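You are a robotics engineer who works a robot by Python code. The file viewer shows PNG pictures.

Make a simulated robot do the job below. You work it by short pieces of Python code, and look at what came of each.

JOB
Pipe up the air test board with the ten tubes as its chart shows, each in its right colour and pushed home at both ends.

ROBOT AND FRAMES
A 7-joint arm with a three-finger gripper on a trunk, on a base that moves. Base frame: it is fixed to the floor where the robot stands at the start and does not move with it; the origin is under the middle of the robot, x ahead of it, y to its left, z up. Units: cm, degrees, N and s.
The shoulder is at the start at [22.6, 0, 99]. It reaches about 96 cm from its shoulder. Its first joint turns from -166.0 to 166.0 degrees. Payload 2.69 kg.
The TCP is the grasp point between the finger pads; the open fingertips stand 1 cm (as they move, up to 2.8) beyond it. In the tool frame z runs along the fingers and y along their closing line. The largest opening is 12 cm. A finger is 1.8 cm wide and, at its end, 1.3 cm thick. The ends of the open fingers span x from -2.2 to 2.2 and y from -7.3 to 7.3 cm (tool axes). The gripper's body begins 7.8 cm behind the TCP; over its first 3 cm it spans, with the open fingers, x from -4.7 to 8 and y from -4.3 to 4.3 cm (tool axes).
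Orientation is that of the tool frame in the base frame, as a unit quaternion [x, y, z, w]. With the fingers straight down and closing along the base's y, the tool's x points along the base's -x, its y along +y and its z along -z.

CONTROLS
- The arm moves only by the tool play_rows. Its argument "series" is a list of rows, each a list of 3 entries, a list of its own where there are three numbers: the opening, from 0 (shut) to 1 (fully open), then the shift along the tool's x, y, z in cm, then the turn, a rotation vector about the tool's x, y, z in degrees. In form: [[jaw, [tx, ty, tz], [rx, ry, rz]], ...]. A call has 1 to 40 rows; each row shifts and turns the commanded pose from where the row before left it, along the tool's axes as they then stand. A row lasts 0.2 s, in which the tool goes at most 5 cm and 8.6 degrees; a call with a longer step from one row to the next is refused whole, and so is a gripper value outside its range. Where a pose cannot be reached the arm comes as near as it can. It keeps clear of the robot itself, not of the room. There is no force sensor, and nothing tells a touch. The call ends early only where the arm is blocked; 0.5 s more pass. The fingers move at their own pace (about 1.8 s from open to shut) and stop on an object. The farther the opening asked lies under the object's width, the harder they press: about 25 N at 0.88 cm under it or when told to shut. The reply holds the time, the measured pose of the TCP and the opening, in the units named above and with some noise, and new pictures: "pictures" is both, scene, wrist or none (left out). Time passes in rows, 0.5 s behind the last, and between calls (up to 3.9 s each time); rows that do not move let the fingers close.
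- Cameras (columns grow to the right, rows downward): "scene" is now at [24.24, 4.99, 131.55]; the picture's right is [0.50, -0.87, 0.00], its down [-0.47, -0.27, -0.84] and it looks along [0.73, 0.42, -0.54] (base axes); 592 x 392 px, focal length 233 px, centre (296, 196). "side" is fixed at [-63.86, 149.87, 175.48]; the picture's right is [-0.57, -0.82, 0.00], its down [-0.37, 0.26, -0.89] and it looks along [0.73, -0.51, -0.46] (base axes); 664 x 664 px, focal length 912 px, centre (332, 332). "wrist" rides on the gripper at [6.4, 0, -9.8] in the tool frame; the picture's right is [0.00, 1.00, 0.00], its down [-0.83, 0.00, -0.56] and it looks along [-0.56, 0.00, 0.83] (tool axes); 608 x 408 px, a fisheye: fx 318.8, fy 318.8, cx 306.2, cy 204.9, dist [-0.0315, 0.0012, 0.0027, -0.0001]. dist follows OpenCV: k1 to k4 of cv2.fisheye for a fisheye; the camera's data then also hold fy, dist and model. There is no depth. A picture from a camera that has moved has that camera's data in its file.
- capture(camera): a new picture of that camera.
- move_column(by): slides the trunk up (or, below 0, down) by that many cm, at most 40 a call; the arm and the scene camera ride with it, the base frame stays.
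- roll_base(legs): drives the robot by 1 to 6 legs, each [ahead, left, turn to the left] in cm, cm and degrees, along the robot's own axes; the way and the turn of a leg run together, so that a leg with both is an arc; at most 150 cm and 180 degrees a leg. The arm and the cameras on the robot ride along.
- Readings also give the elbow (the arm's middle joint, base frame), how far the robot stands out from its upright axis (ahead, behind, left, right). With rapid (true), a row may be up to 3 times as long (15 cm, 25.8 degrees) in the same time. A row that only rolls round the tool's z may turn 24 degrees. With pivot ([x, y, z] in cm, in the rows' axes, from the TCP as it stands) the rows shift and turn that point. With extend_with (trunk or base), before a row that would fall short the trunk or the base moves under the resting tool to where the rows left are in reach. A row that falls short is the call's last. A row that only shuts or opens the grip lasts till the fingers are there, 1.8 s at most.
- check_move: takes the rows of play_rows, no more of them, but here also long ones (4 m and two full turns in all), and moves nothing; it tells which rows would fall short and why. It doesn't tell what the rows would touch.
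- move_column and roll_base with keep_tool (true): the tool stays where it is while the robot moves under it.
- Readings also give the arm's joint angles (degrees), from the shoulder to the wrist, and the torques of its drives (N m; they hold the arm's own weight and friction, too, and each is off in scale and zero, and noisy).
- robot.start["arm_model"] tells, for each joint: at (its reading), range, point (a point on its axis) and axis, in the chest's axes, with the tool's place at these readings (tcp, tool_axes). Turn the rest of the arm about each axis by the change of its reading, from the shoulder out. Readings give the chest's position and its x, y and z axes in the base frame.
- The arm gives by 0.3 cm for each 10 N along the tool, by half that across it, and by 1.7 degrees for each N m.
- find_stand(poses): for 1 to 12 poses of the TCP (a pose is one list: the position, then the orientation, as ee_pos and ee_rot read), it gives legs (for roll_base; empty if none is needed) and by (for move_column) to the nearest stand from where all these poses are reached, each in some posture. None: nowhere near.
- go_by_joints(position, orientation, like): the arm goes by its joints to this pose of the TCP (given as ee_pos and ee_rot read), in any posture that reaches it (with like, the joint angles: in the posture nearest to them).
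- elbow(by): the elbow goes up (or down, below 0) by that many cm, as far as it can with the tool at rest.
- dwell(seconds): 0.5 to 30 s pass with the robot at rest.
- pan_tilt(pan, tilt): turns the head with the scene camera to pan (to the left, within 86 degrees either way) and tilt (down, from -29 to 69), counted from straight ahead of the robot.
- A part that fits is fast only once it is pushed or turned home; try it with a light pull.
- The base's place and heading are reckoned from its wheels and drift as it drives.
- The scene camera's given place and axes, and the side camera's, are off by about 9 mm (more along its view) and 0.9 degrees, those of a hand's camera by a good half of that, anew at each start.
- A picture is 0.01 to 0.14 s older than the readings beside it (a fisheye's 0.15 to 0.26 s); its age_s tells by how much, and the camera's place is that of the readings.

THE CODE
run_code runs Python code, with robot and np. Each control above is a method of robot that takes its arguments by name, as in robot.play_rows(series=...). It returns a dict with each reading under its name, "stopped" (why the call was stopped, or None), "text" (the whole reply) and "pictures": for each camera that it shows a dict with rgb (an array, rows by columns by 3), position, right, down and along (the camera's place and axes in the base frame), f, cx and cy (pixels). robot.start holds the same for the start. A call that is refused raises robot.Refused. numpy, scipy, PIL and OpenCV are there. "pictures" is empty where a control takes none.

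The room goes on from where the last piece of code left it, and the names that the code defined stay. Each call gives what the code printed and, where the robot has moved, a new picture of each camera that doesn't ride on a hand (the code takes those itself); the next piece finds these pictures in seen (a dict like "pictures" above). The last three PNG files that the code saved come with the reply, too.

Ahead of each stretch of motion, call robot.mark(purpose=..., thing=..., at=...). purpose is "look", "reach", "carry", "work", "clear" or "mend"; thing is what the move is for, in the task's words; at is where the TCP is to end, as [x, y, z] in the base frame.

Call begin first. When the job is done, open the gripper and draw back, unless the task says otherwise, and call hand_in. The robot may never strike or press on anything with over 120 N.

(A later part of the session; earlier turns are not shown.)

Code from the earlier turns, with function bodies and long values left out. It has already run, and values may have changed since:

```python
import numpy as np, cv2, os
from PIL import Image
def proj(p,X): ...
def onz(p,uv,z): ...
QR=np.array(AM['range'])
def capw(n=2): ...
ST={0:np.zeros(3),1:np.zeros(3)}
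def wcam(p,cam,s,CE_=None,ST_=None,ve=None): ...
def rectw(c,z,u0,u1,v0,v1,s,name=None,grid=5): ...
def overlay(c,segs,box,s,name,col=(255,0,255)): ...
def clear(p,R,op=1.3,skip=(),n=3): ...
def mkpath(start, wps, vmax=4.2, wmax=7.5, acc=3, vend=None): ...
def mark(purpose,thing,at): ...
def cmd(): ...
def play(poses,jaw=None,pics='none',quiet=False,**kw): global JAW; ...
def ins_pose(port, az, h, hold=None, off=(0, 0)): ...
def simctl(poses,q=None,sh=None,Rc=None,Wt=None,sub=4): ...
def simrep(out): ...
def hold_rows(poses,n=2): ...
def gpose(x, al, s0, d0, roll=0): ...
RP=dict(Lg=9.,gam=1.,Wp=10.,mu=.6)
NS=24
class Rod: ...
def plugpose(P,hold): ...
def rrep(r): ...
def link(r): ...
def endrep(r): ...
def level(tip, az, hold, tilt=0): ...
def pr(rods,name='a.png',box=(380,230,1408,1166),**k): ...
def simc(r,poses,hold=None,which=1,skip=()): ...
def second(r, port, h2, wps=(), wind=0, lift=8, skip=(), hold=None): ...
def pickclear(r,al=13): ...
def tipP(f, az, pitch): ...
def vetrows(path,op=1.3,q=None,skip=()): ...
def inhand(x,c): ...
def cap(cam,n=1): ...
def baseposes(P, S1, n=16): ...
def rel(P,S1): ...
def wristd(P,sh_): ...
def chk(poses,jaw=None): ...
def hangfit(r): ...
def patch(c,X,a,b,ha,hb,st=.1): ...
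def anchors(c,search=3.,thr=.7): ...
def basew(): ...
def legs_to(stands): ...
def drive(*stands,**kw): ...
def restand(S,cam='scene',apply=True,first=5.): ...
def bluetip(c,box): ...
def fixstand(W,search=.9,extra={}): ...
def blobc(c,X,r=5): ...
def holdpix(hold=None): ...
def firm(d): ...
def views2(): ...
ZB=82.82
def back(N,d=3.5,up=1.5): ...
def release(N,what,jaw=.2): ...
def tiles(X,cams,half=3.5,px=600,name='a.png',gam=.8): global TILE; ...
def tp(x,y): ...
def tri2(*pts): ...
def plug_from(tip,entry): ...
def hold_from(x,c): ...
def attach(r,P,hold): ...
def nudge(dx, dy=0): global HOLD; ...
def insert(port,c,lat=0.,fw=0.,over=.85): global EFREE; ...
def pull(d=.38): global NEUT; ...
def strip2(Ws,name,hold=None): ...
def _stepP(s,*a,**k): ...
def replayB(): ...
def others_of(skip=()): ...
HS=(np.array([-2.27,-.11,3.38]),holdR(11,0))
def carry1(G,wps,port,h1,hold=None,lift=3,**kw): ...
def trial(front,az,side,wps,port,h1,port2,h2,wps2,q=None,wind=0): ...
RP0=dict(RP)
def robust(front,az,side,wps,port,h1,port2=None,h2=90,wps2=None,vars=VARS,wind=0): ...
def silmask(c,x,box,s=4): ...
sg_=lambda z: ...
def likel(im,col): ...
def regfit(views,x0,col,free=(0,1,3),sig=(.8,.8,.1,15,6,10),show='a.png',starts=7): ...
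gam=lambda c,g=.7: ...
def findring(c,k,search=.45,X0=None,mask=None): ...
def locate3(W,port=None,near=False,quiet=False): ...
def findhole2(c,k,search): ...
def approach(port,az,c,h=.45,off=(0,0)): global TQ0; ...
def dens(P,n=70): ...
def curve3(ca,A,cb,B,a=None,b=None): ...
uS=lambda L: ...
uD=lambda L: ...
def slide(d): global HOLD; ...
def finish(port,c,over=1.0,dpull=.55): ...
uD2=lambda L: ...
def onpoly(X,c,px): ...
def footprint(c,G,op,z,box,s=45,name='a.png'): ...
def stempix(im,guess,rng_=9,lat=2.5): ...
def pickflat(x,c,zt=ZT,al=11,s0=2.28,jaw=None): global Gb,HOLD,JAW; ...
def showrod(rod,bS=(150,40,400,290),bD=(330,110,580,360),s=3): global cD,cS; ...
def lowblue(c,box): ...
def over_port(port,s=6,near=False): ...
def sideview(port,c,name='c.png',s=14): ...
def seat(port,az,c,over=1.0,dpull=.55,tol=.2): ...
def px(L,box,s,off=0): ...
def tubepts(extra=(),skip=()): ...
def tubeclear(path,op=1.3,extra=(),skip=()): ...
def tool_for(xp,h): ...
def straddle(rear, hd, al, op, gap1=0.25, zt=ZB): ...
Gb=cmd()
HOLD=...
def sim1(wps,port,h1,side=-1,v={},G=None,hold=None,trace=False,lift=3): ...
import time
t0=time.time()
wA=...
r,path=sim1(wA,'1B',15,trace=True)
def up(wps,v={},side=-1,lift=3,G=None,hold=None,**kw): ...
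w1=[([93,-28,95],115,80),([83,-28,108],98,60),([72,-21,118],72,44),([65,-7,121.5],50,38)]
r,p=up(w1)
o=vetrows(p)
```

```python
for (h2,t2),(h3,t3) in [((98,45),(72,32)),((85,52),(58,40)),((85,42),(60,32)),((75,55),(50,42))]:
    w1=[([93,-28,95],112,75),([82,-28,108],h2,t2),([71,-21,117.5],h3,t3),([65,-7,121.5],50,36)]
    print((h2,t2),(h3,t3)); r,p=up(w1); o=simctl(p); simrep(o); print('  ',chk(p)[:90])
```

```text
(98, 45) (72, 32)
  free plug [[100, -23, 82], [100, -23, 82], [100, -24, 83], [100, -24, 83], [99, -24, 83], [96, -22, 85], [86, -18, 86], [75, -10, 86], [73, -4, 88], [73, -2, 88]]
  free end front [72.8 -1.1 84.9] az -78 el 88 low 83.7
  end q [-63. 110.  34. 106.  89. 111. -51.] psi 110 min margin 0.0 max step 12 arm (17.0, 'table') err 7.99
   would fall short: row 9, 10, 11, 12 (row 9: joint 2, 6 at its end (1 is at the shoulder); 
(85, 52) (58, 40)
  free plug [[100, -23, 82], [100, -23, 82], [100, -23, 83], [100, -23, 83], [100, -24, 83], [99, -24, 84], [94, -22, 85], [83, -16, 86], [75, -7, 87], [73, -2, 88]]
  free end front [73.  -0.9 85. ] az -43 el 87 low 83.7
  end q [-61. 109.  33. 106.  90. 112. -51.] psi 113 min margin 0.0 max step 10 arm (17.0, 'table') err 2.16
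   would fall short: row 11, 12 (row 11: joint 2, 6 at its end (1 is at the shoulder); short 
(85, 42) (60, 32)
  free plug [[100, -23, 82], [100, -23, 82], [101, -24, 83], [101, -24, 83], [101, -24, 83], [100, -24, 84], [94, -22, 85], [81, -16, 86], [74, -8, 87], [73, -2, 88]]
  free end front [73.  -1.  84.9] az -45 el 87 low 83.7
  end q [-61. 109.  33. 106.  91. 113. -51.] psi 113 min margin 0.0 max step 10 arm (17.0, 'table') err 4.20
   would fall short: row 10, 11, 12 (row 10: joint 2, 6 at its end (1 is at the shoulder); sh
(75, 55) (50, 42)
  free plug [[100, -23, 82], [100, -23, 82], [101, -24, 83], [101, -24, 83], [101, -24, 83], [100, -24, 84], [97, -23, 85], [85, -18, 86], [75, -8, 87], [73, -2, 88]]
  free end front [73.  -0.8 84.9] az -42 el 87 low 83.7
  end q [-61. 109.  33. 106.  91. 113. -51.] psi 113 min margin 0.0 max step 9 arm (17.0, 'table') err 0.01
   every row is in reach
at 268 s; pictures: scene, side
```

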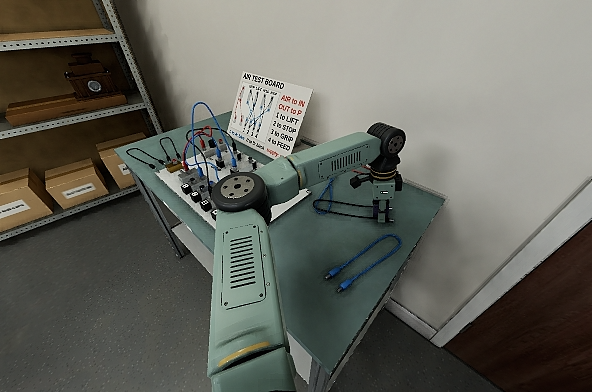

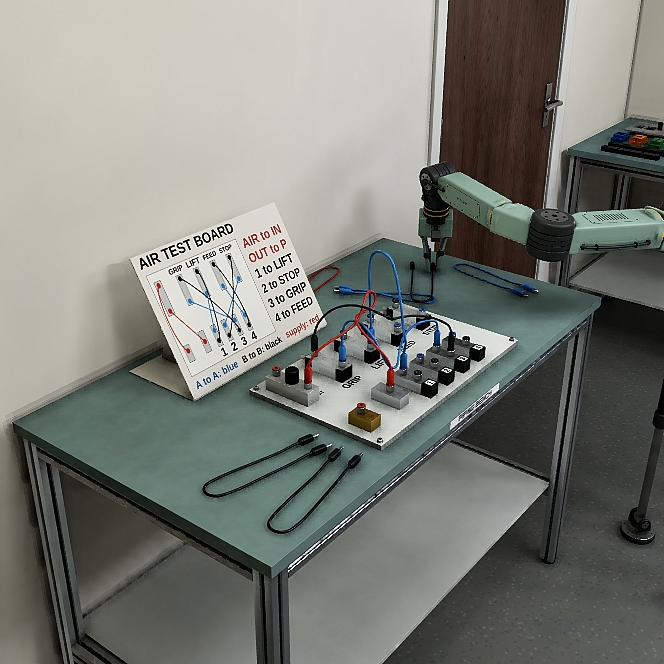

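```python
w1=[([93,-28,95],108,76),([82,-27.5,108],70,54),([72,-20,118],47,41),([66,-6.5,121.5],48,36)]
r,p=up(w1,vmax=3.7,vend=12); vetrows(p); s=chk(p); print(s)
if s.startswith('every'):
    mark('carry','black tube to port 1B',ins_pose('1B',15,-1.5)[0]); play(hold_rows(p,1),0); showrod(r,(150,10,400,260),(330,130,580,380))
```

```text
free plug [[100, -23, 82], [100, -23, 82], [100, -24, 83], [101, -24, 83], [101, -24, 83], [101, -24, 83], [100, -24, 85], [92, -21, 86], [83, -15, 86], [77, -9, 86], [75, -5, 87], [75, -3, 88], [74, -1, 88]]
  free end front [74.2 -0.5 84.9] az -44 el 87 low 83.7
  end q [-58. 108.  33. 105.  92. 113. -49.] psi 115 min margin 0.0 max step 8 arm (16.9, 'table') err 0.02
  rows 26 hand ((0.79, 'pair', 'table'), 0) psi [93, 90, 84, 80, 81, 94, 106, 113, 115]
every row is in reach
t 273.8 tcp [ 66.4   -6.4  126.77] err [0.1  0.01 0.02] rot err [-0.02 -0.15 -0.  ] open 1.26 
   q [-64.9, 112.0, 36.4, 104.6, 86.4, 105.6, -48.6] psi 106 cz 103.41 tq [-0.21, 12.49, -7.59, -2.71, 1.13, -0.9, -0.23]
free end front [74.2 -0.5 84.9] az -44 el 87
at 274 s; pictures: scene, side, a.png
```

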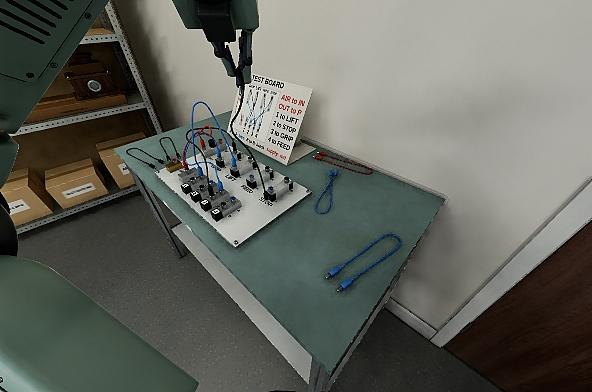

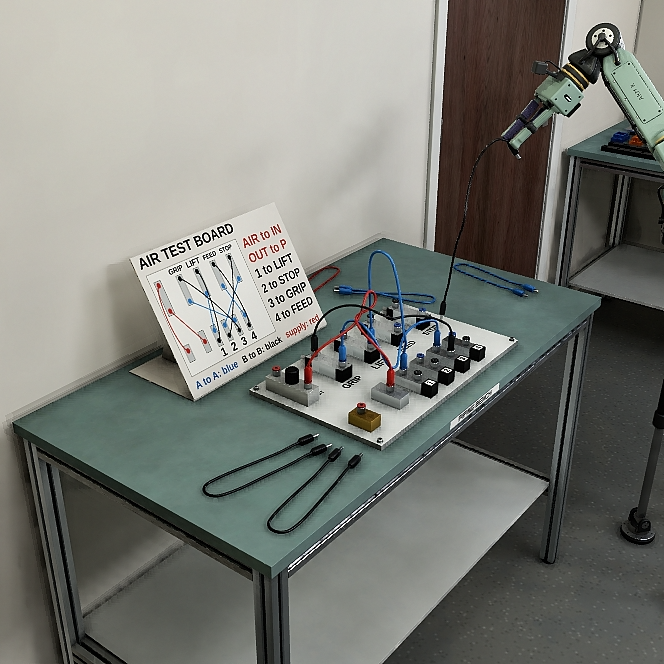

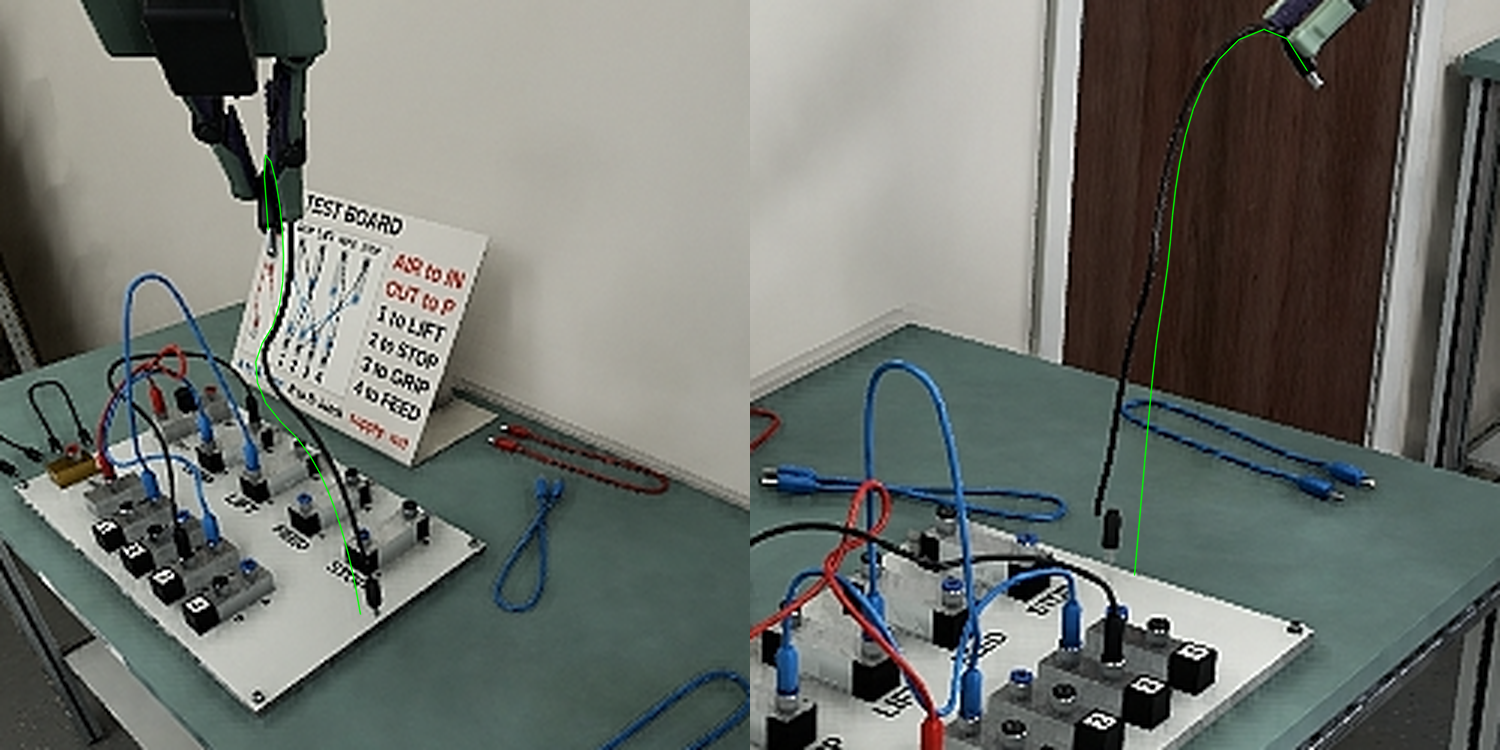

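```python
def swing(X,n=6,half=7):
    S=[wcam(cap('scene'),'scene',max(ST)) for i in range(n)]; D=[wcam(cap('side'),'side',0) for i in range(n)]
    rows=[]
    for L in(S,D):
        ims=[]
        for c in L:
            q=np.round(proj(c,np.array(X,float))).astype(int); h=int(half*c['f']/np.linalg.norm(np.array(X)-c['position'])); ims.append(cv2.resize(overlay(gam(c),[[X],[np.array(X)-[1,0,0],np.array(X)+[1,0,0]],[np.array(X)-[0,1,0],np.array(X)+[0,1,0]]],(q[0]-h,q[1]-h,q[0]+h,q[1]+h),6,None,(0,255,0)),(280,280)))
        rows.append(np.hstack(ims))
    Image.fromarray(np.vstack(rows)).save('a.png'); return S,D
S,D=swing([76,0,86.])
```

```text
at 281 s; pictures: a.png
```

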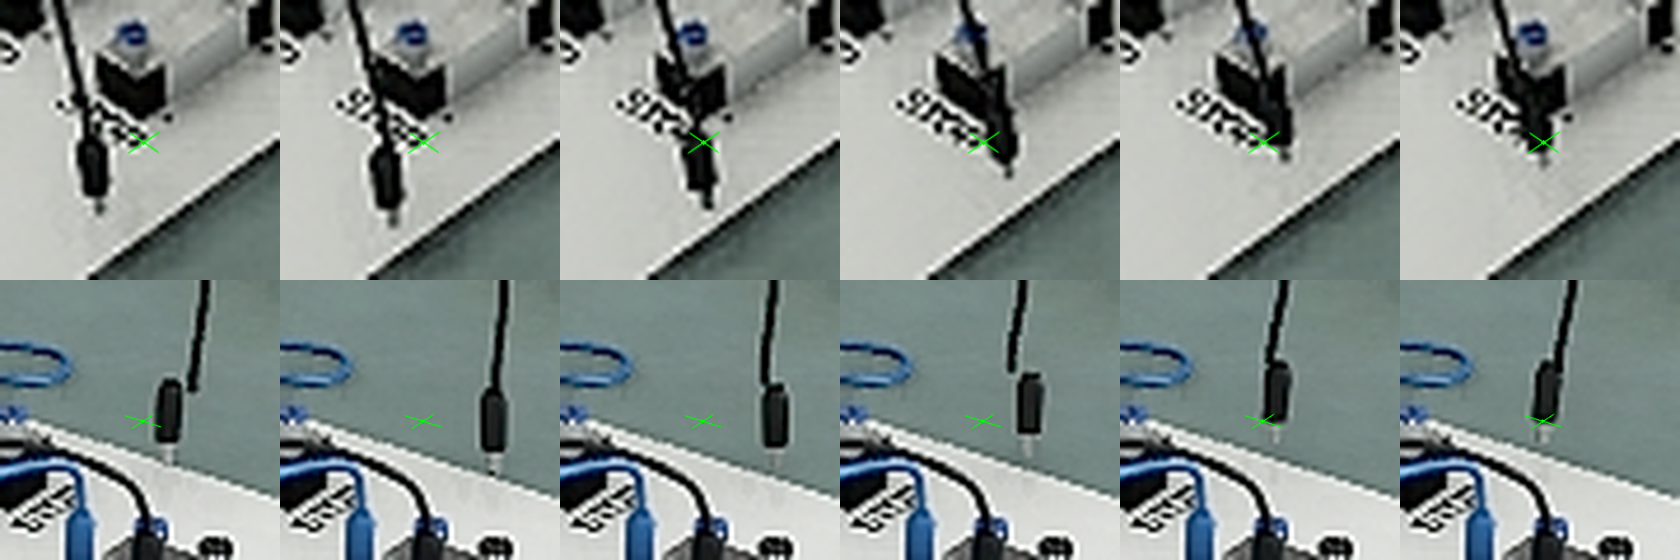

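```python
rod=r
def down(r0,wps,port,h1,h=2.2,vs=({},{'mu':.35},{'mu':1.}),start=None,**kw):
    path=mkpath(start or cmd(),[level(t,hh,HOLD,tl) for t,hh,tl in wps]+[ins_pose(port,h1,h)],**kw); out=[]
    for v in vs:
        RP.update(RP0); RP.update(v); r=r0.copy(); r.log=[]; simc(r,path+[ins_pose(port,h1,-1.5)],HOLD); r.follow([plugpose(ins_pose(port,h1,-1.5),HOLD)],others=others_of(),settle=40); RP.update(RP0)
        print('  ',v,endrep(r),pickclear(r),link(r),'apex',np.round(r.pts()[12]),'leg',np.round(r.pts()[20])); out.append(r)
    return out[0],path
for wd,h1 in [([([67,-3,120.5],48,35),([67,2,114],45,28),([64,11,105],36,12),([61.5,22,96],22,3)],15),
           ([([67,-3,120.5],48,35),([67,2,114],45,28),([64,11,105],40,12),([62,22,96],32,3)],30),
           ([([65,-3,120.5],48,35),([64,2,114],45,28),([62,11,105],36,12),([61.5,22,96],22,3)],15)]:
    print(h1); r,path=down(rod,wd,'1B',h1); f=second(r,'LB',90,[([82,6,94],None,30),([87,17,91.5],90,0)],hold=HS); print('   second',link(f),rrep(f))
print(clear(*ins_pose('1B',15,-1.5),n=4),clear(*ins_pose('1B',30,-1.5),n=4))
```

```text
15
   {} free end front [74.5  3.1 83.4] az -88 el 2 (1.99, 'links', 'SA') (-115, -4) apex [80. 26. 87.] leg [75. 13. 84.]
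   {'mu': 0.35} free end front [73.   5.7 83.4] az -97 el 0 (0.08, 'single', 'valve4') (-107, 7) apex [81. 29. 85.] leg [74. 16. 83.]
   {'mu': 1.0} free end front [74.6  3.  83.4] az -88 el 3 (1.86, 'links', 'SA') (-115, -4) apex [80. 26. 87.] leg [75. 13. 84.]
   second (-17, -19) apex [79. 24. 86.] minz 85.8 E 826 tw -10
30
   {} free end front [74.5  3.2 83.4] az -88 el 3 (1.99, 'pair', 'cylS') (-118, -15) apex [80. 26. 87.] leg [75. 13. 84.]
   {'mu': 0.35} free end front [73.   6.2 83.4] az -98 el 0 (-0.24, 'single', 'valve4') (-112, -2) apex [81. 29. 85.] leg [75. 16. 83.]
   {'mu': 1.0} free end front [74.6  3.1 83.4] az -89 el 3 (1.89, 'links', 'SA') (-116, -17) apex [80. 26. 87.] leg [75. 13. 84.]
   second (-133, 88) apex [79. 36. 94.] minz 93.0 E 557 tw 94
15
   {} free end front [73.5  3.3 83.4] az -92 el 3 (2.71, 'links', 'SA') (-116, -3) apex [80. 26. 87.] leg [74. 13. 84.]
   {'mu': 0.35} free end front [72.   5.9 83.4] az -100 el 0 (-0.15, 'single', 'valve4') (-108, 7) apex [81. 28. 85.] leg [74. 16. 83.]
   {'mu': 1.0} free end front [73.5  3.1 83.4] az -92 el 3 (2.63, 'links', 'SA') (-115, -4) apex [80. 26. 87.] leg [74. 13. 84.]
   second (-19, -17) apex [79. 24. 86.] minz 85.7 E 838 tw -8
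[(0.16, 'pair', '1B'), (1.34, 'pair', 'valve1'), (2.24, 'pair', '1Aplug'), (2.38, 'links', 'valve2')] [(0.16, 'pair', '1B'), (1.34, 'pair', 'valve1'), (1.9, 'pair', '1Aplug'), (2.2, 'links', 'valve2')]
at 281 s; pictures: none, as the robot has not moved
```

```python
opts=[([([67,-3,120.5],48,35),([66,3,115],45,28),([63,14,109],36,12),([61,25,100],20,3)],15),
 ([([67,-3,120.5],48,35),([66,1,114],40,25),([62,7,103],20,5),([60,20,95],5,0)],5),
 ([([67,-3,120.5],48,35),([66,1,114],45,20),([62,6,103],40,5),([60.5,20,95],22,0)],15),
 ([([66,-3,120.5],40,30),([65,2,114],20,15),([61,10,105],0,0),([60,22,96],-5,0)],-5)]
R_=[]
for wd,h1 in opts:
    print(h1); r,path=down(rod,wd,'1B',h1,vs=({},)); R_.append(r); print('   apex',[np.round(X[12]).astype(int).tolist() for X in r.log[::2]])
pr(R_)
```

```text
15
   {} free end front [74.3  4.9 83.4] az -93 el 0 (1.17, 'single', 'valve4') (-104, 3) apex [80. 28. 85.] leg [75. 15. 83.]
   apex [[71, 5, 108], [73, 11, 107], [75, 17, 104], [75, 20, 101], [75, 23, 98], [75, 25, 94], [77, 27, 88], [80, 26, 91], [80, 27, 88]]
5
   {} free end front [74.7  2.9 83.4] az -88 el 2 (1.81, 'links', 'SA') (-113, 3) apex [80. 26. 87.] leg [75. 13. 84.]
   apex [[71, 5, 108], [73, 11, 107], [77, 15, 105], [76, 18, 103], [73, 22, 98], [73, 25, 94], [74, 26, 89], [80, 25, 90], [80, 25, 91], [80, 26, 87]]
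15
   {} free end front [74.2  3.1 83.4] az -90 el 3 (2.14, 'links', 'SA') (-115, -4) apex [80. 26. 87.] leg [74. 13. 84.]
   apex [[71, 5, 108], [73, 10, 107], [75, 15, 105], [73, 19, 102], [70, 23, 97], [73, 25, 93], [75, 26, 89], [80, 25, 89], [80, 25, 89], [80, 26, 87]]
-5
   {} free end front [74.1  2.8 83.4] az -91 el 2 (2.12, 'links', 'SA') (-111, 9) apex [80. 26. 87.] leg [75. 13. 84.]
   apex [[71, 5, 109], [72, 7, 108], [75, 10, 107], [79, 12, 106], [78, 15, 105], [74, 22, 99], [74, 25, 93], [76, 26, 88], [80, 25, 89], [80, 26, 88]]
at 281 s; pictures: a.png
```

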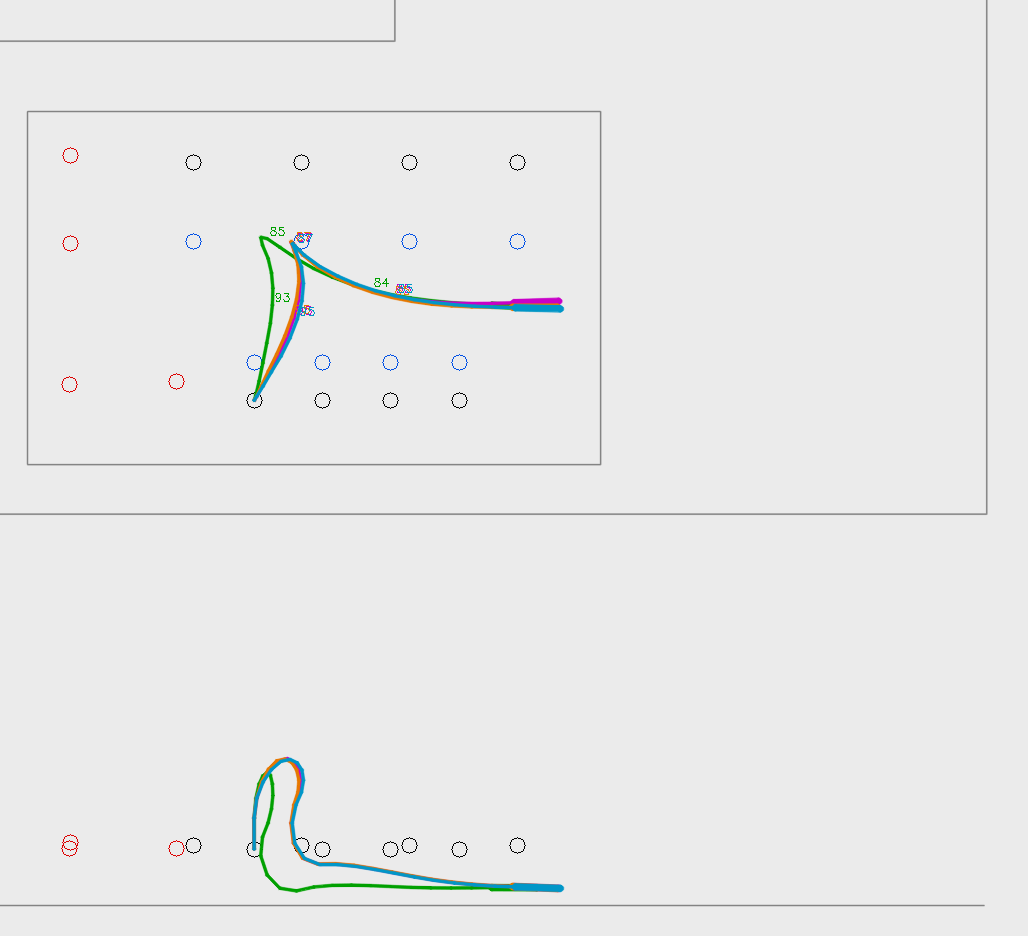

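```python
F=[]
for r in (R_[2],R_[1]):
  for w2 in ([([80,6,102],None,45),([86,15,104],90,10),([87.3,23,97],90,0)],[([84,3,95],None,45),([92,12,98],90,10),([89,22,95],90,0)],[([78,8,108],None,30),([85,18,110],90,0),([87.3,24,98],90,0)]):
    f=second(r,'LB',90,w2,hold=HS); print(link(f),rrep(f),np.round(f.pts()[:NS+1:3]).astype(int).tolist()); F.append(f)
pr(F[:3])
```

```text
(-17, -22) apex [79. 24. 84.] minz 83.3 E 763 tw -12 [[66, 29, 90], [69, 29, 93], [74, 28, 91], [77, 27, 86], [79, 24, 84], [81, 26, 87], [82, 29, 91], [86, 28, 94], [87, 25, 90]]
(-11, -27) apex [79. 24. 86.] minz 85.6 E 826 tw -18 [[66, 29, 90], [69, 29, 94], [74, 29, 93], [77, 27, 88], [79, 24, 86], [81, 27, 90], [82, 30, 94], [86, 27, 95], [87, 25, 90]]
(2, -39) apex [ 77.  28. 108.] minz 94.8 E 183 tw -41 [[66, 29, 90], [68, 29, 95], [71, 28, 99], [74, 28, 104], [77, 28, 108], [80, 26, 104], [83, 24, 100], [86, 24, 95], [87, 25, 90]]
(0, -31) apex [79. 23. 84.] minz 83.2 E 755 tw -21 [[66, 29, 90], [70, 29, 93], [74, 28, 91], [77, 27, 86], [79, 23, 84], [81, 26, 87], [82, 29, 91], [86, 28, 94], [87, 25, 90]]
(-5, -24) apex [79. 24. 86.] minz 85.7 E 809 tw -17 [[66, 29, 90], [69, 29, 94], [74, 29, 93], [77, 27, 88], [79, 24, 86], [81, 27, 90], [82, 30, 94], [86, 28, 95], [87, 25, 90]]
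(7, -34) apex [ 77.  28. 108.] minz 94.8 E 194 tw -37 [[66, 29, 90], [68, 29, 95], [71, 28, 99], [74, 29, 104], [77, 28, 108], [80, 26, 104], [83, 24, 100], [86, 24, 95], [87, 25, 90]]
at 281 s; pictures: a.png
```

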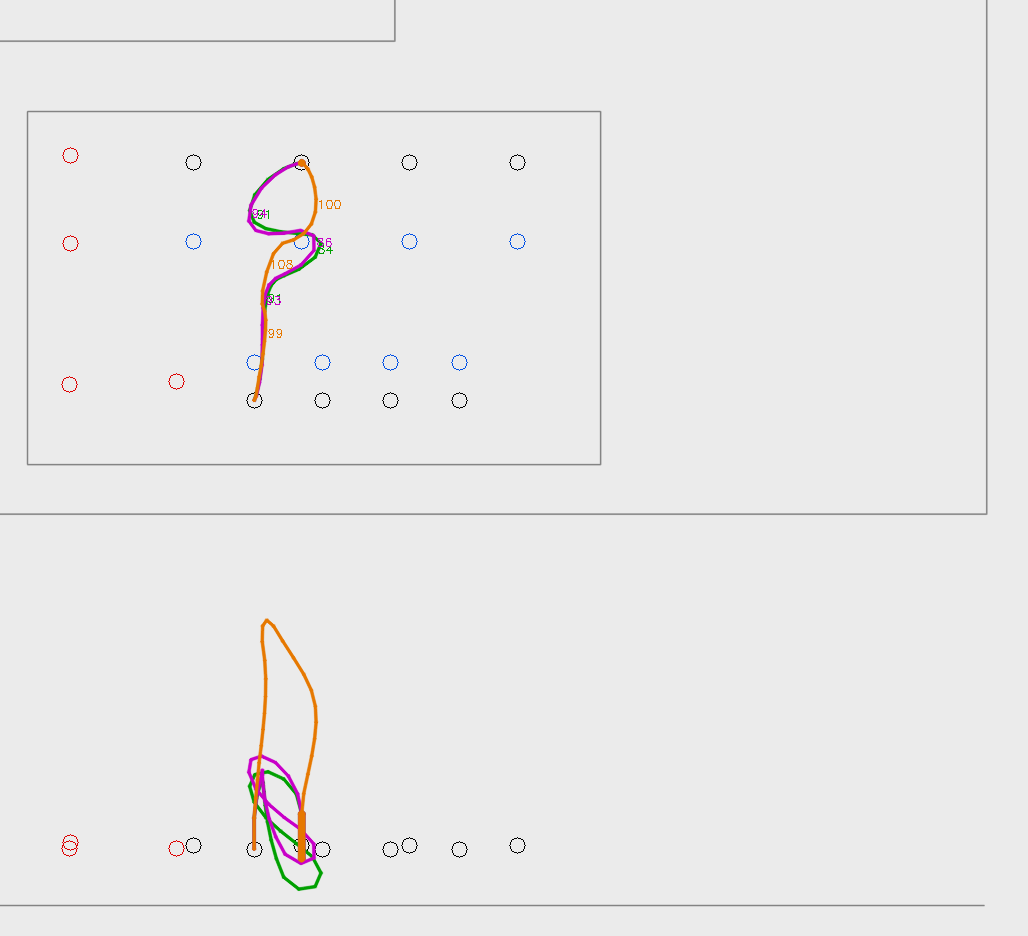

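```python
wd=[([67,-3,120.5],48,35),([66,1,114],45,20),([62,6,103],40,5),([60.5,20,95],22,0)]
r,path=down(rod,wd,'1B',15,vs=({},),vmax=3.6,acc=6); vetrows(path); tubeclear(path); s=chk(path); print(s)
if s.startswith('every'):
    play(hold_rows(path),0); rod=r; W,c=over_port('1B'); 
    cS,cD=views2(); A=overlay(gam(cS),[],(160,90,300,240),5.6,None); B=overlay(gam(cD),[],(350,235,500,385),5.6,None); Image.fromarray(np.hstack([A,B])).save('c.png')
```

```text
{} free end front [74.2  3.1 83.4] az -90 el 3 (2.13, 'links', 'SA') (-115, -4) apex [80. 26. 87.] leg [74. 13. 84.]
  end q [-66.  62.  47.  64.  73.  60.  60.] psi 140 min margin 9.7 max step 13 arm (15.9, 'table') err 0.01
  rows 21 hand ((2.95, 'pair', '1Aplug'), 20) psi [106, 107, 112, 120, 129, 136, 138, 140, 140, 140, 140]
  tubes {'R1': (5.9, 20, 'single'), 'GA': (3.9, 20, 'single'), 'GB': (4.4, 19, 'pair'), 'LA': (2.9, 20, 'pair')}
every row is in reach
t 287.4 tcp [63.13 28.61 93.6 ] err [0.14 0.1  0.07] rot err [ 0.16 -0.17 -0.24] open 1.26 
   q [-65.7, 61.9, 47.4, 64.0, 72.5, 60.0, 60.1] psi 139 cz 103.43 tq [-0.69, 21.35, -7.45, 7.76, -1.23, -1.01, -0.24]
  1B ncc 0.94 [0.08 0.05]
seen ['AIR', '4A', '1B'] corr [-0.06  0.24 -0.03 -0.02 -0.16  0.04] res 0.75
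tip rel 1B [-0.2   0.14  2.06] axis [-0. -0. -1.]
stem seen minus model {'front': array([1.12, 0.25]), 'tip': array([ 1.15, -2.21])}
at 287 s; pictures: scene, side, b.png, a.png, c.png
```

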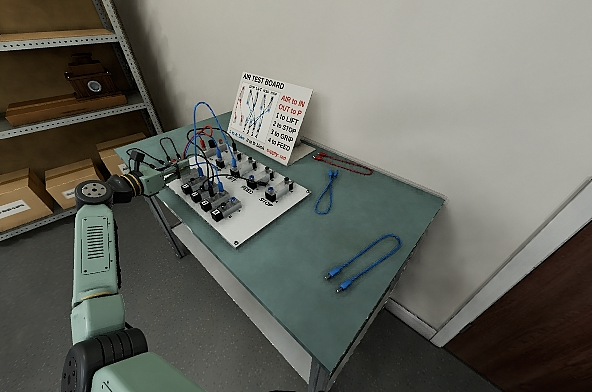

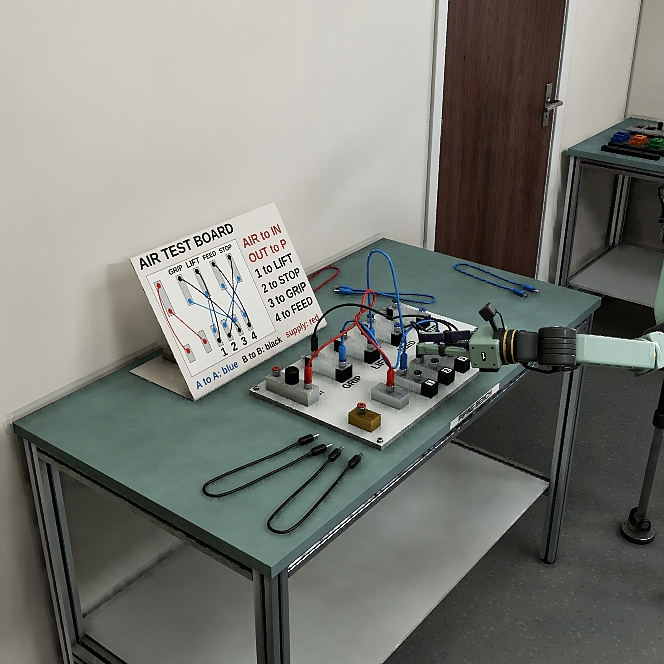

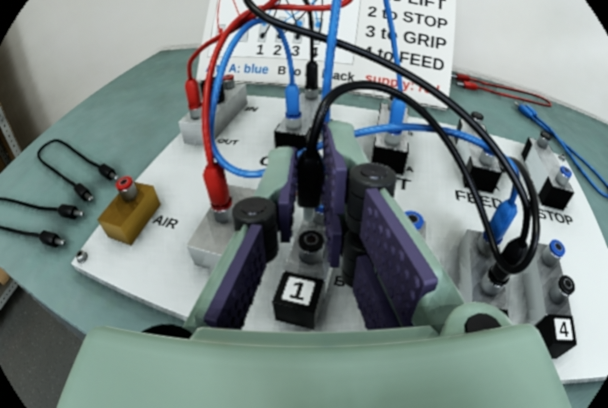

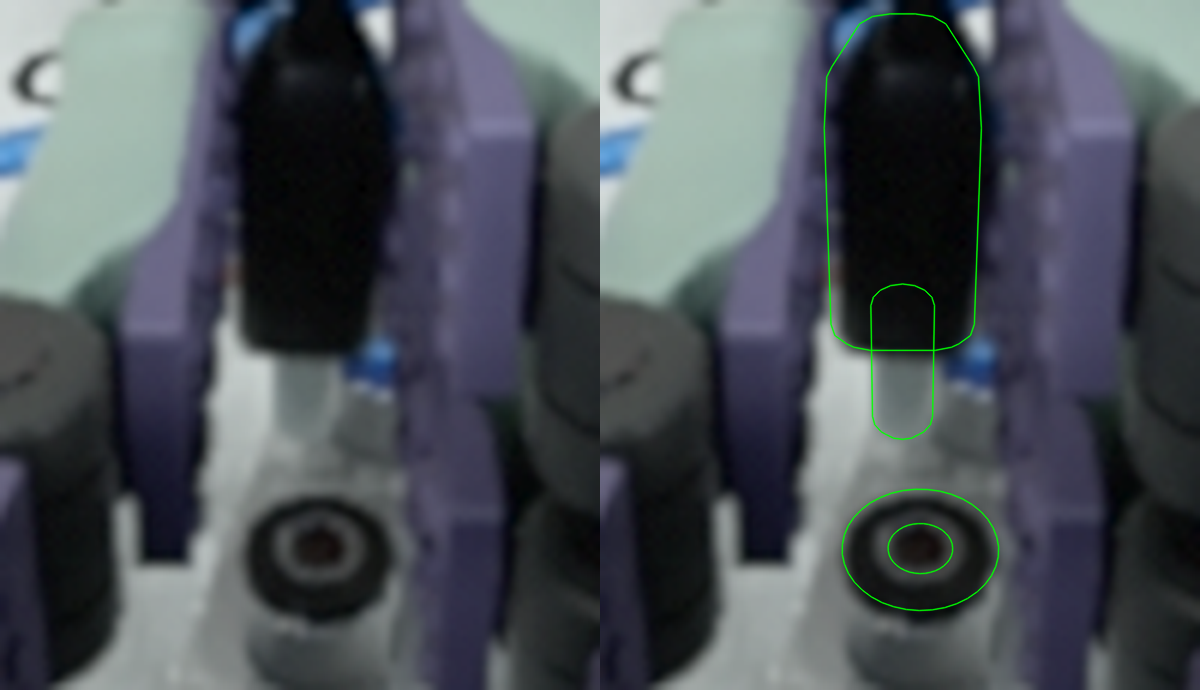

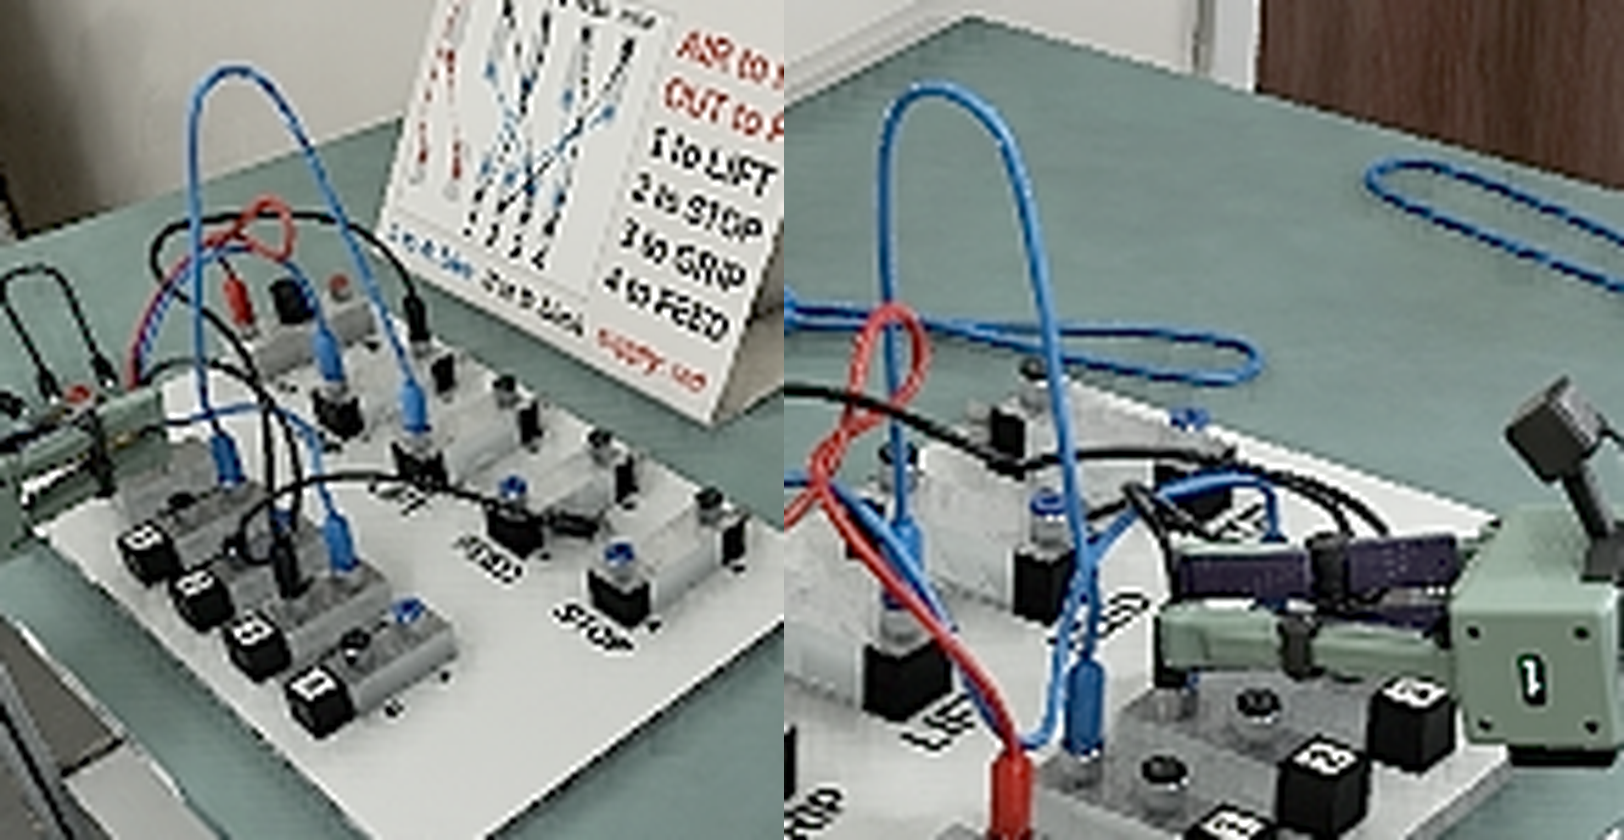

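```python
cS,cD=wcam(cap('scene',8),'scene',max(ST)),wcam(cap('side',8),'side',0); W=capw(5); c,o=locate3(W,'1B')
Image.fromarray(overlay(gam(cS),[],(180,145,290,215),14,None)).save('a.png'); Image.fromarray(overlay(gam(c),[],(300,50,608,310),5,None)).save('b.png'); Image.fromarray(overlay(gam(cD),[],(380,295,480,365),14,None)).save('c.png')
```

```text
1B ncc 0.94 [0.08 0.05]
seen ['AIR', '4A', '1B'] corr [-0.06  0.24 -0.03 -0.02 -0.16  0.04] res 0.75
at 287 s; pictures: a.png, b.png, c.png
```

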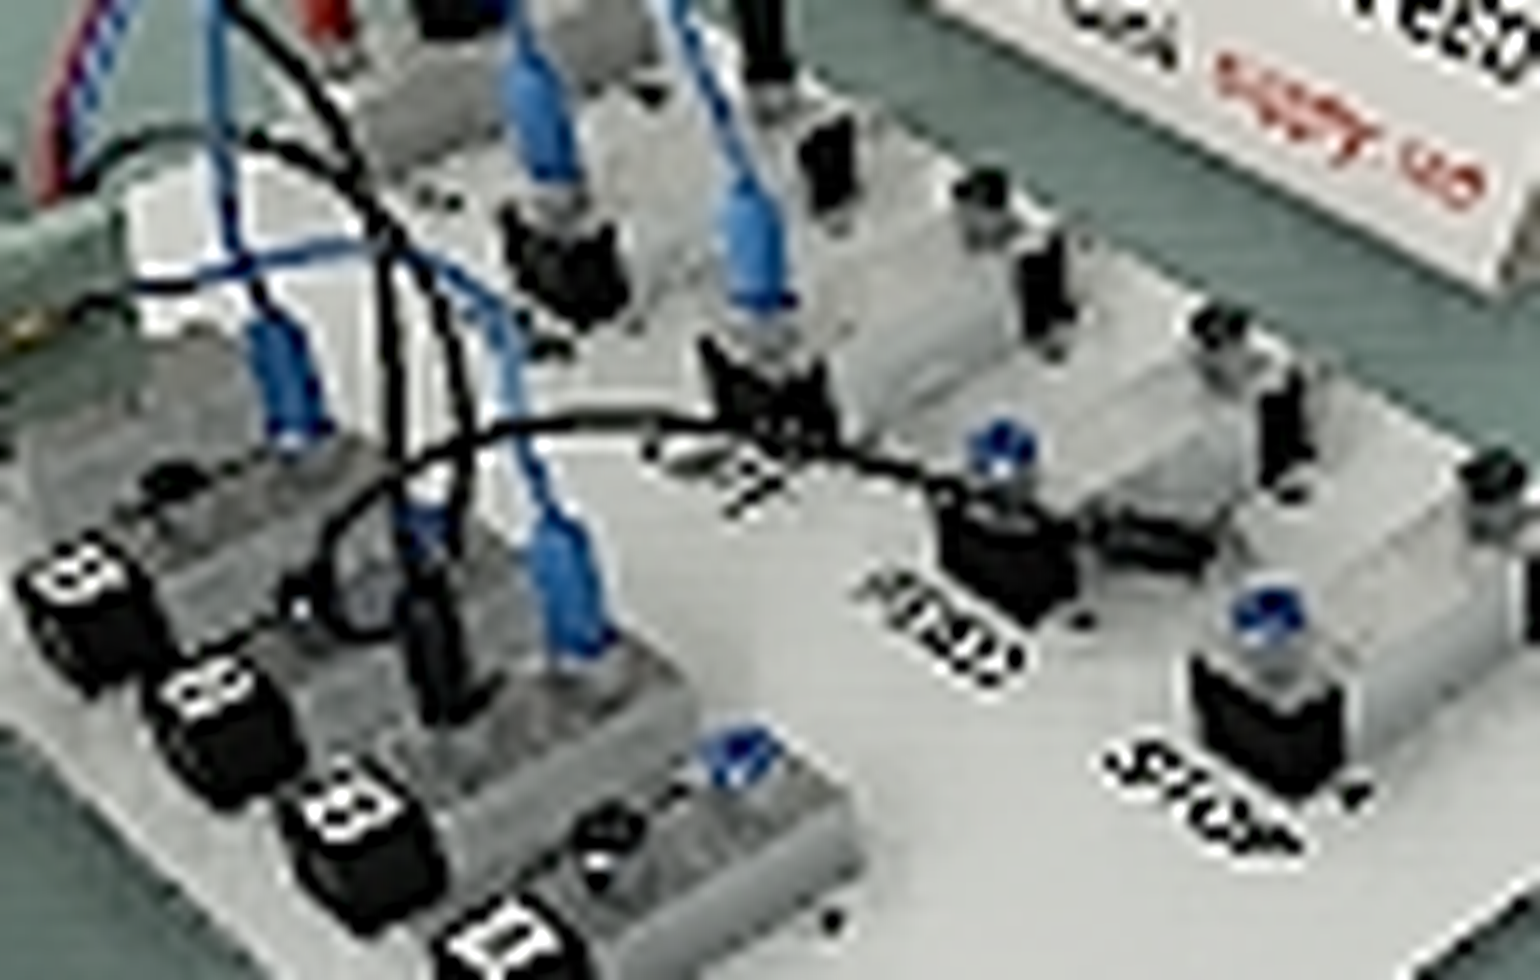

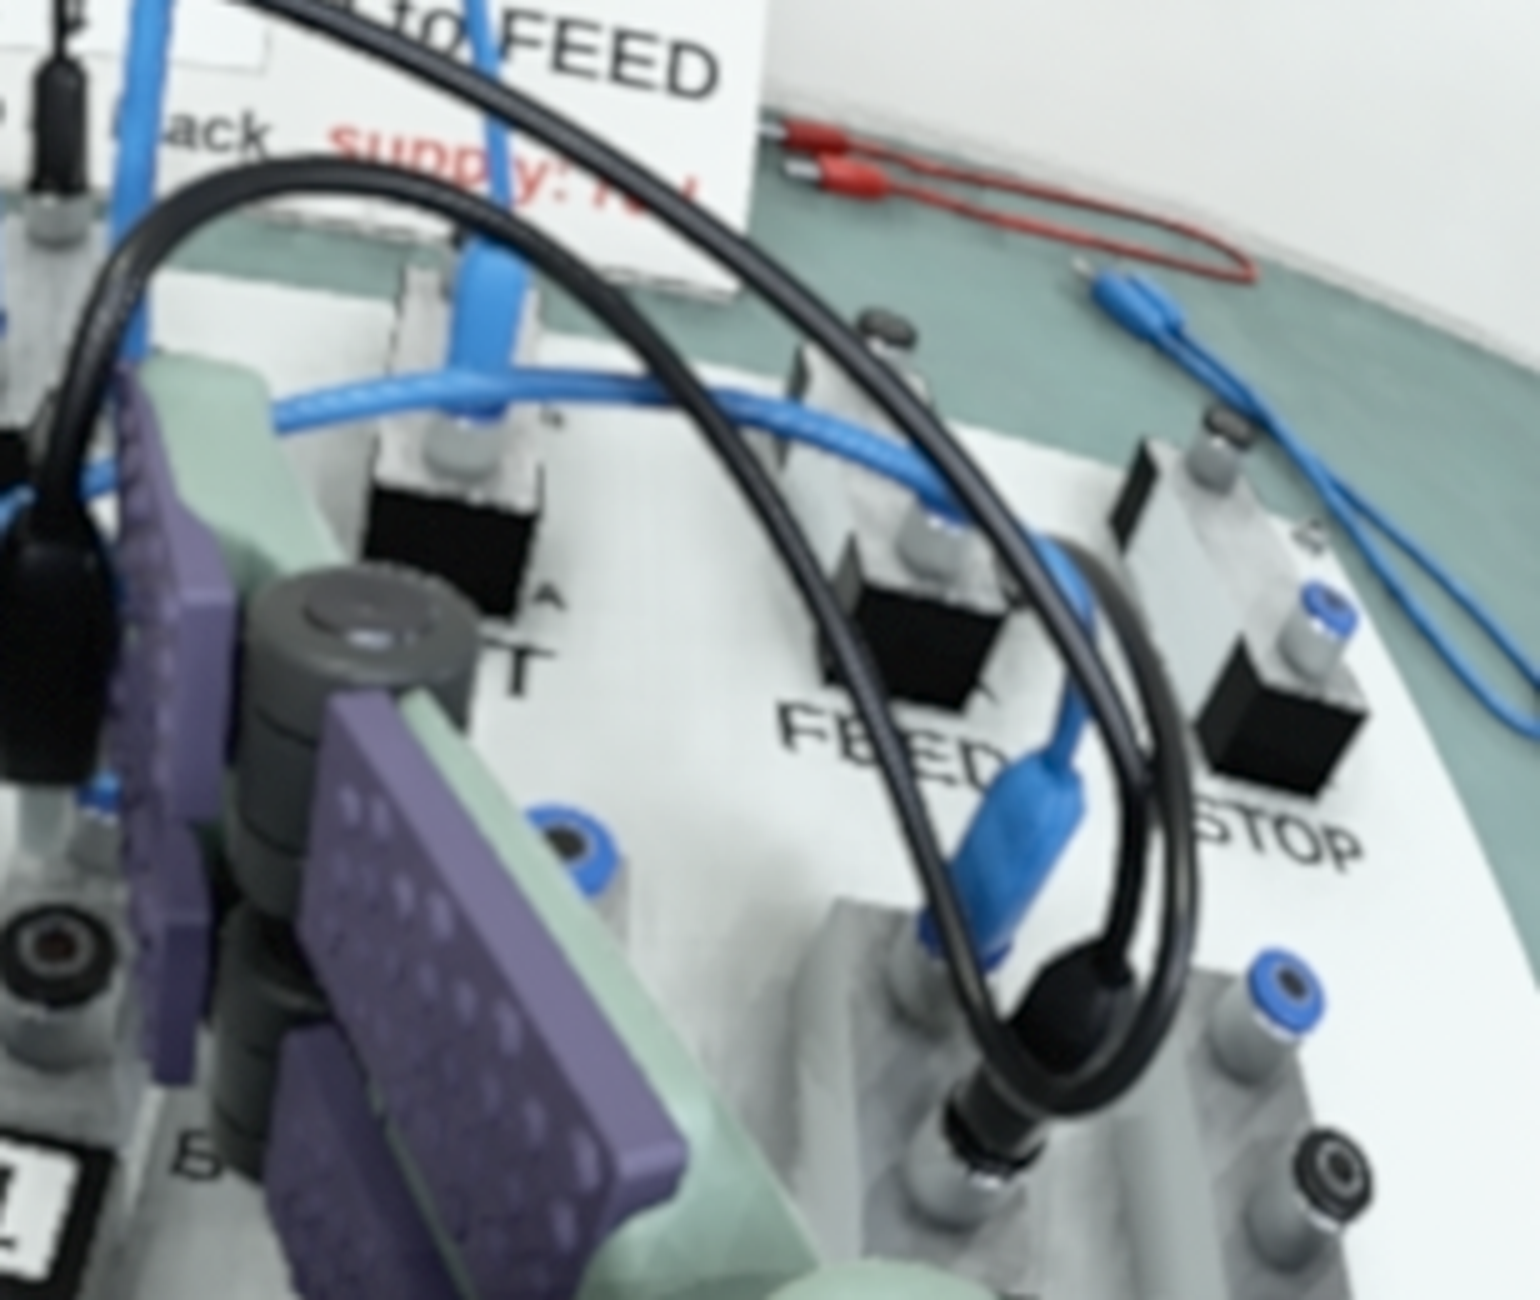

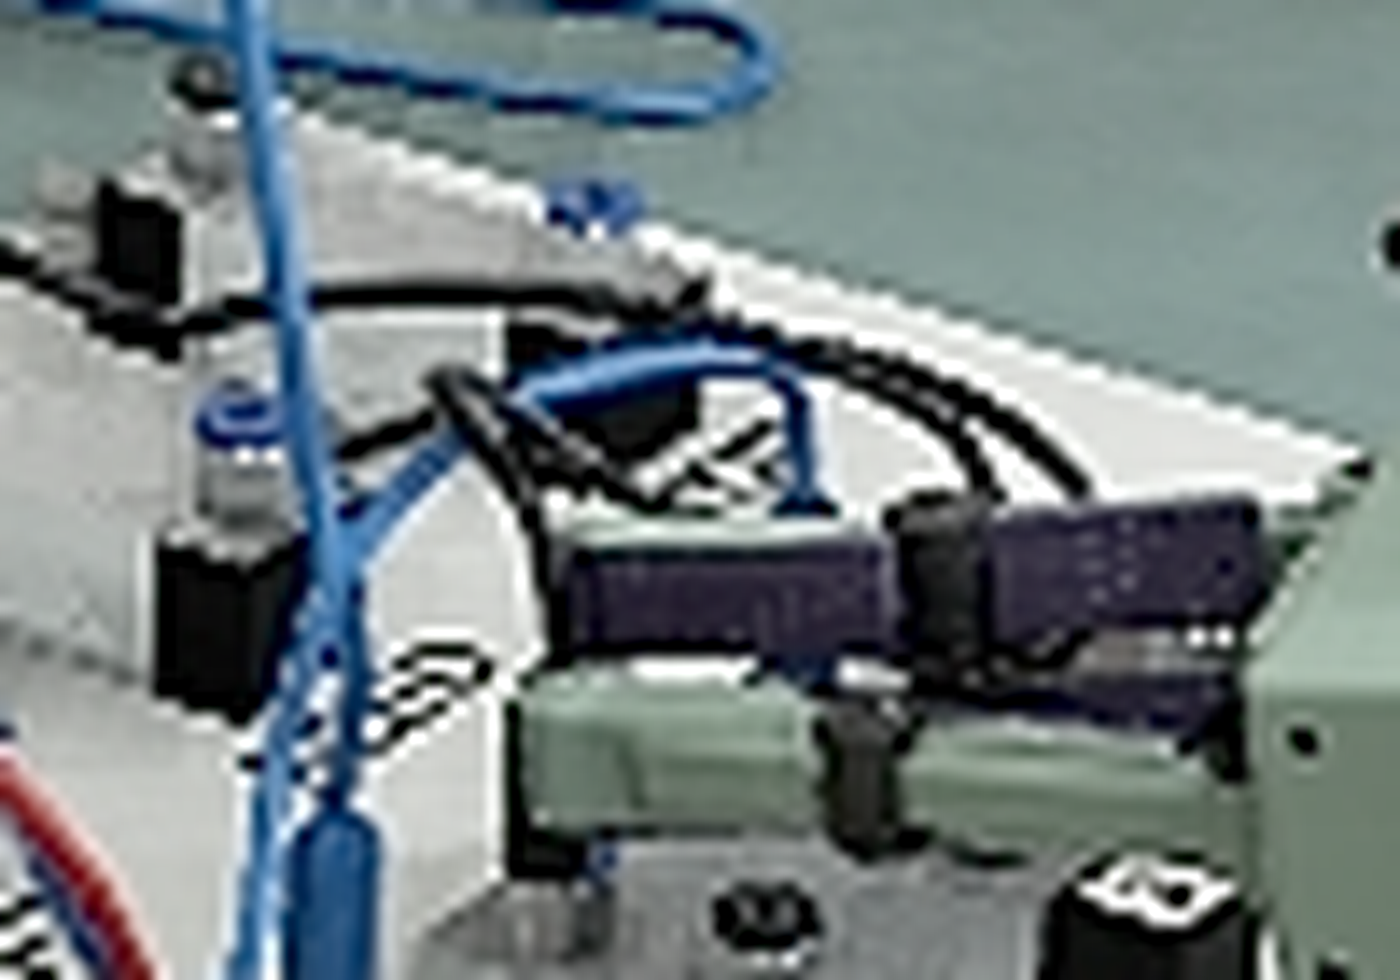

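```python
for p in[(1090,532),(1215,550),(1255,565)]: print(onz(cS,px([p],(180,145),14)[0],ZB+.62),onz(cS,px([p],(180,145),14)[0],ZB+1.5))
A=px([(325,580),(345,520),(420,460),(520,425),(620,415),(720,425),(820,450),(940,490),(1090,532)],(180,145),14)
B=px([(1090,1100),(1160,1020),(1187,900),(1175,760),(1130,630),(1075,555),(1040,550),(1010,590)],(300,50),5)
Xq=curve3(cS,A,c,B); print(np.round(Xq[::2],1))
Image.fromarray(np.hstack([rectw(gam(cS),ZB+.62,74,92,3,21,45,None,1)])).save('a.png')
```

```text
[82.44 15.04 83.44] [81.75 14.07 84.32]
[84.11 12.1  83.44] [83.4  11.18 84.32]
[84.38 10.88 83.44] [83.66  9.98 84.32]
length 20.9 [[64, 18, 91], [66, 17, 93], [69, 17, 93], [71, 17, 92], [74, 16, 90], [76, 15, 89], [79, 14, 87], [81, 13, 85]]
[[64.  17.7 90.5]
 [64.8 17.3 92.1]
 [66.7 17.4 92.8]
 [68.6 17.3 92.7]
 [70.6 17.1 92.2]
 [72.3 16.9 91.3]
 [74.  16.2 90.4]
 [75.5 15.4 89.4]
 [77.  14.8 88.2]
 [78.5 14.1 87.1]
 [80.  13.4 86. ]]
at 287 s; pictures: a.png
```

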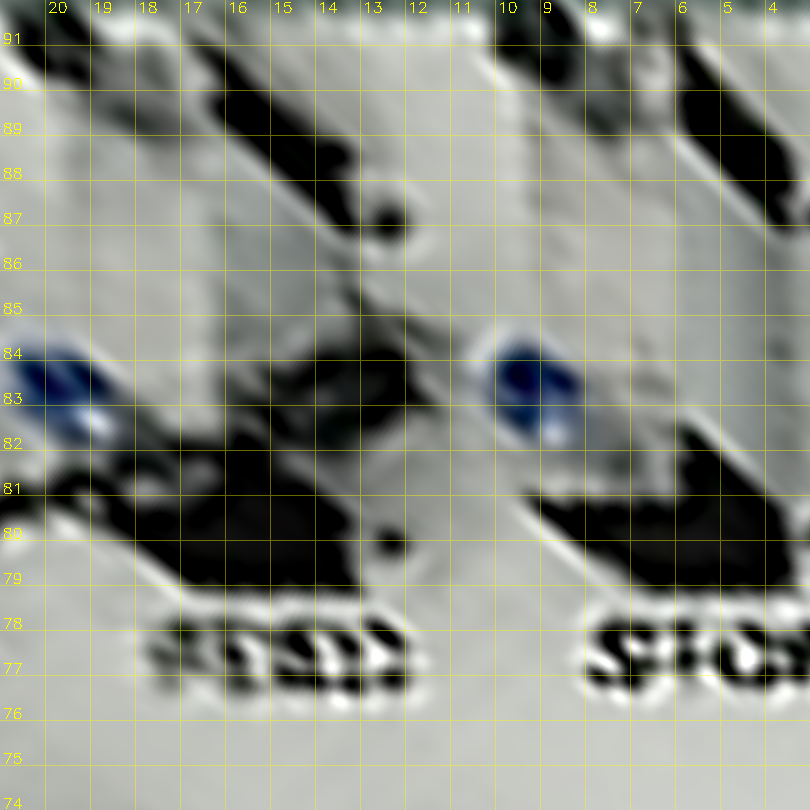

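```python
tiles(np.array([82.5,12,84.5]),[cS,cD,c],half=4,px=550,name='b.png')
x=regfit([cS],[83.5,11.5,83.9,-35,25,0],'black',free=(0,1,3),sig=(.5,.5,.1,10,6,10),show='a.png')
for roll in(-45,-30,-15,0,15,30,45):
    G=gpose(x,11,2.3,.3,roll); o=simctl(mkpath(cmd(),[tipP([60,15,100],50,40),tipP([75,8,100],110,70),G])); print(roll,clear(*G,op=2.0),np.round(o[-1][0]),'%.1f'%o[-1][5])
```

```text
region fit [ 83.32  11.64  83.9  -34.93  25.     0.  ] score 11.9
-45 [(-1.49, 'pair', 'cylF'), (-0.8, 'pair', 'FA'), (-0.19, 'pair', 'board')] [ -15.  103.  145.   36.   33.  115. -119.] 17.0
-30 [(-1.47, 'pair', 'cylF'), (-0.74, 'pair', 'FA'), (0.13, 'links', 'FB')] [  -9.  100.  145.   19.   41.  114. -109.] 10.1
-15 [(-1.48, 'pair', 'cylF'), (-0.61, 'pair', 'FA'), (0.73, 'pair', 'board')] [  -6.   95.   87.    9.  103.  111. -103.] 4.1
0 [(-1.16, 'pair', 'cylF'), (-0.5, 'pair', 'FA'), (1.25, 'pair', 'board')] [ -21.   92.   79.   41.  110.  105. -115.] 0.0
15 [(-0.75, 'pair', 'cylF'), (-0.4, 'pair', 'FA'), (1.05, 'single', 'board')] [ -34.   88.   77.   69.  117.   99. -124.] 0.0
30 [(-0.51, 'pair', 'cylF'), (-0.27, 'pair', 'FA'), (0.58, 'single', 'board')] [ -44.   84.   78.   88.  126.   91. -129.] 0.0
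45 [(-0.25, 'pair', 'cylF'), (-0.13, 'pair', 'FA'), (0.19, 'single', 'board')] [ -52.   79.   80.  102.  140.   82. -130.] 0.0
at 287 s; pictures: b.png, a.png
```

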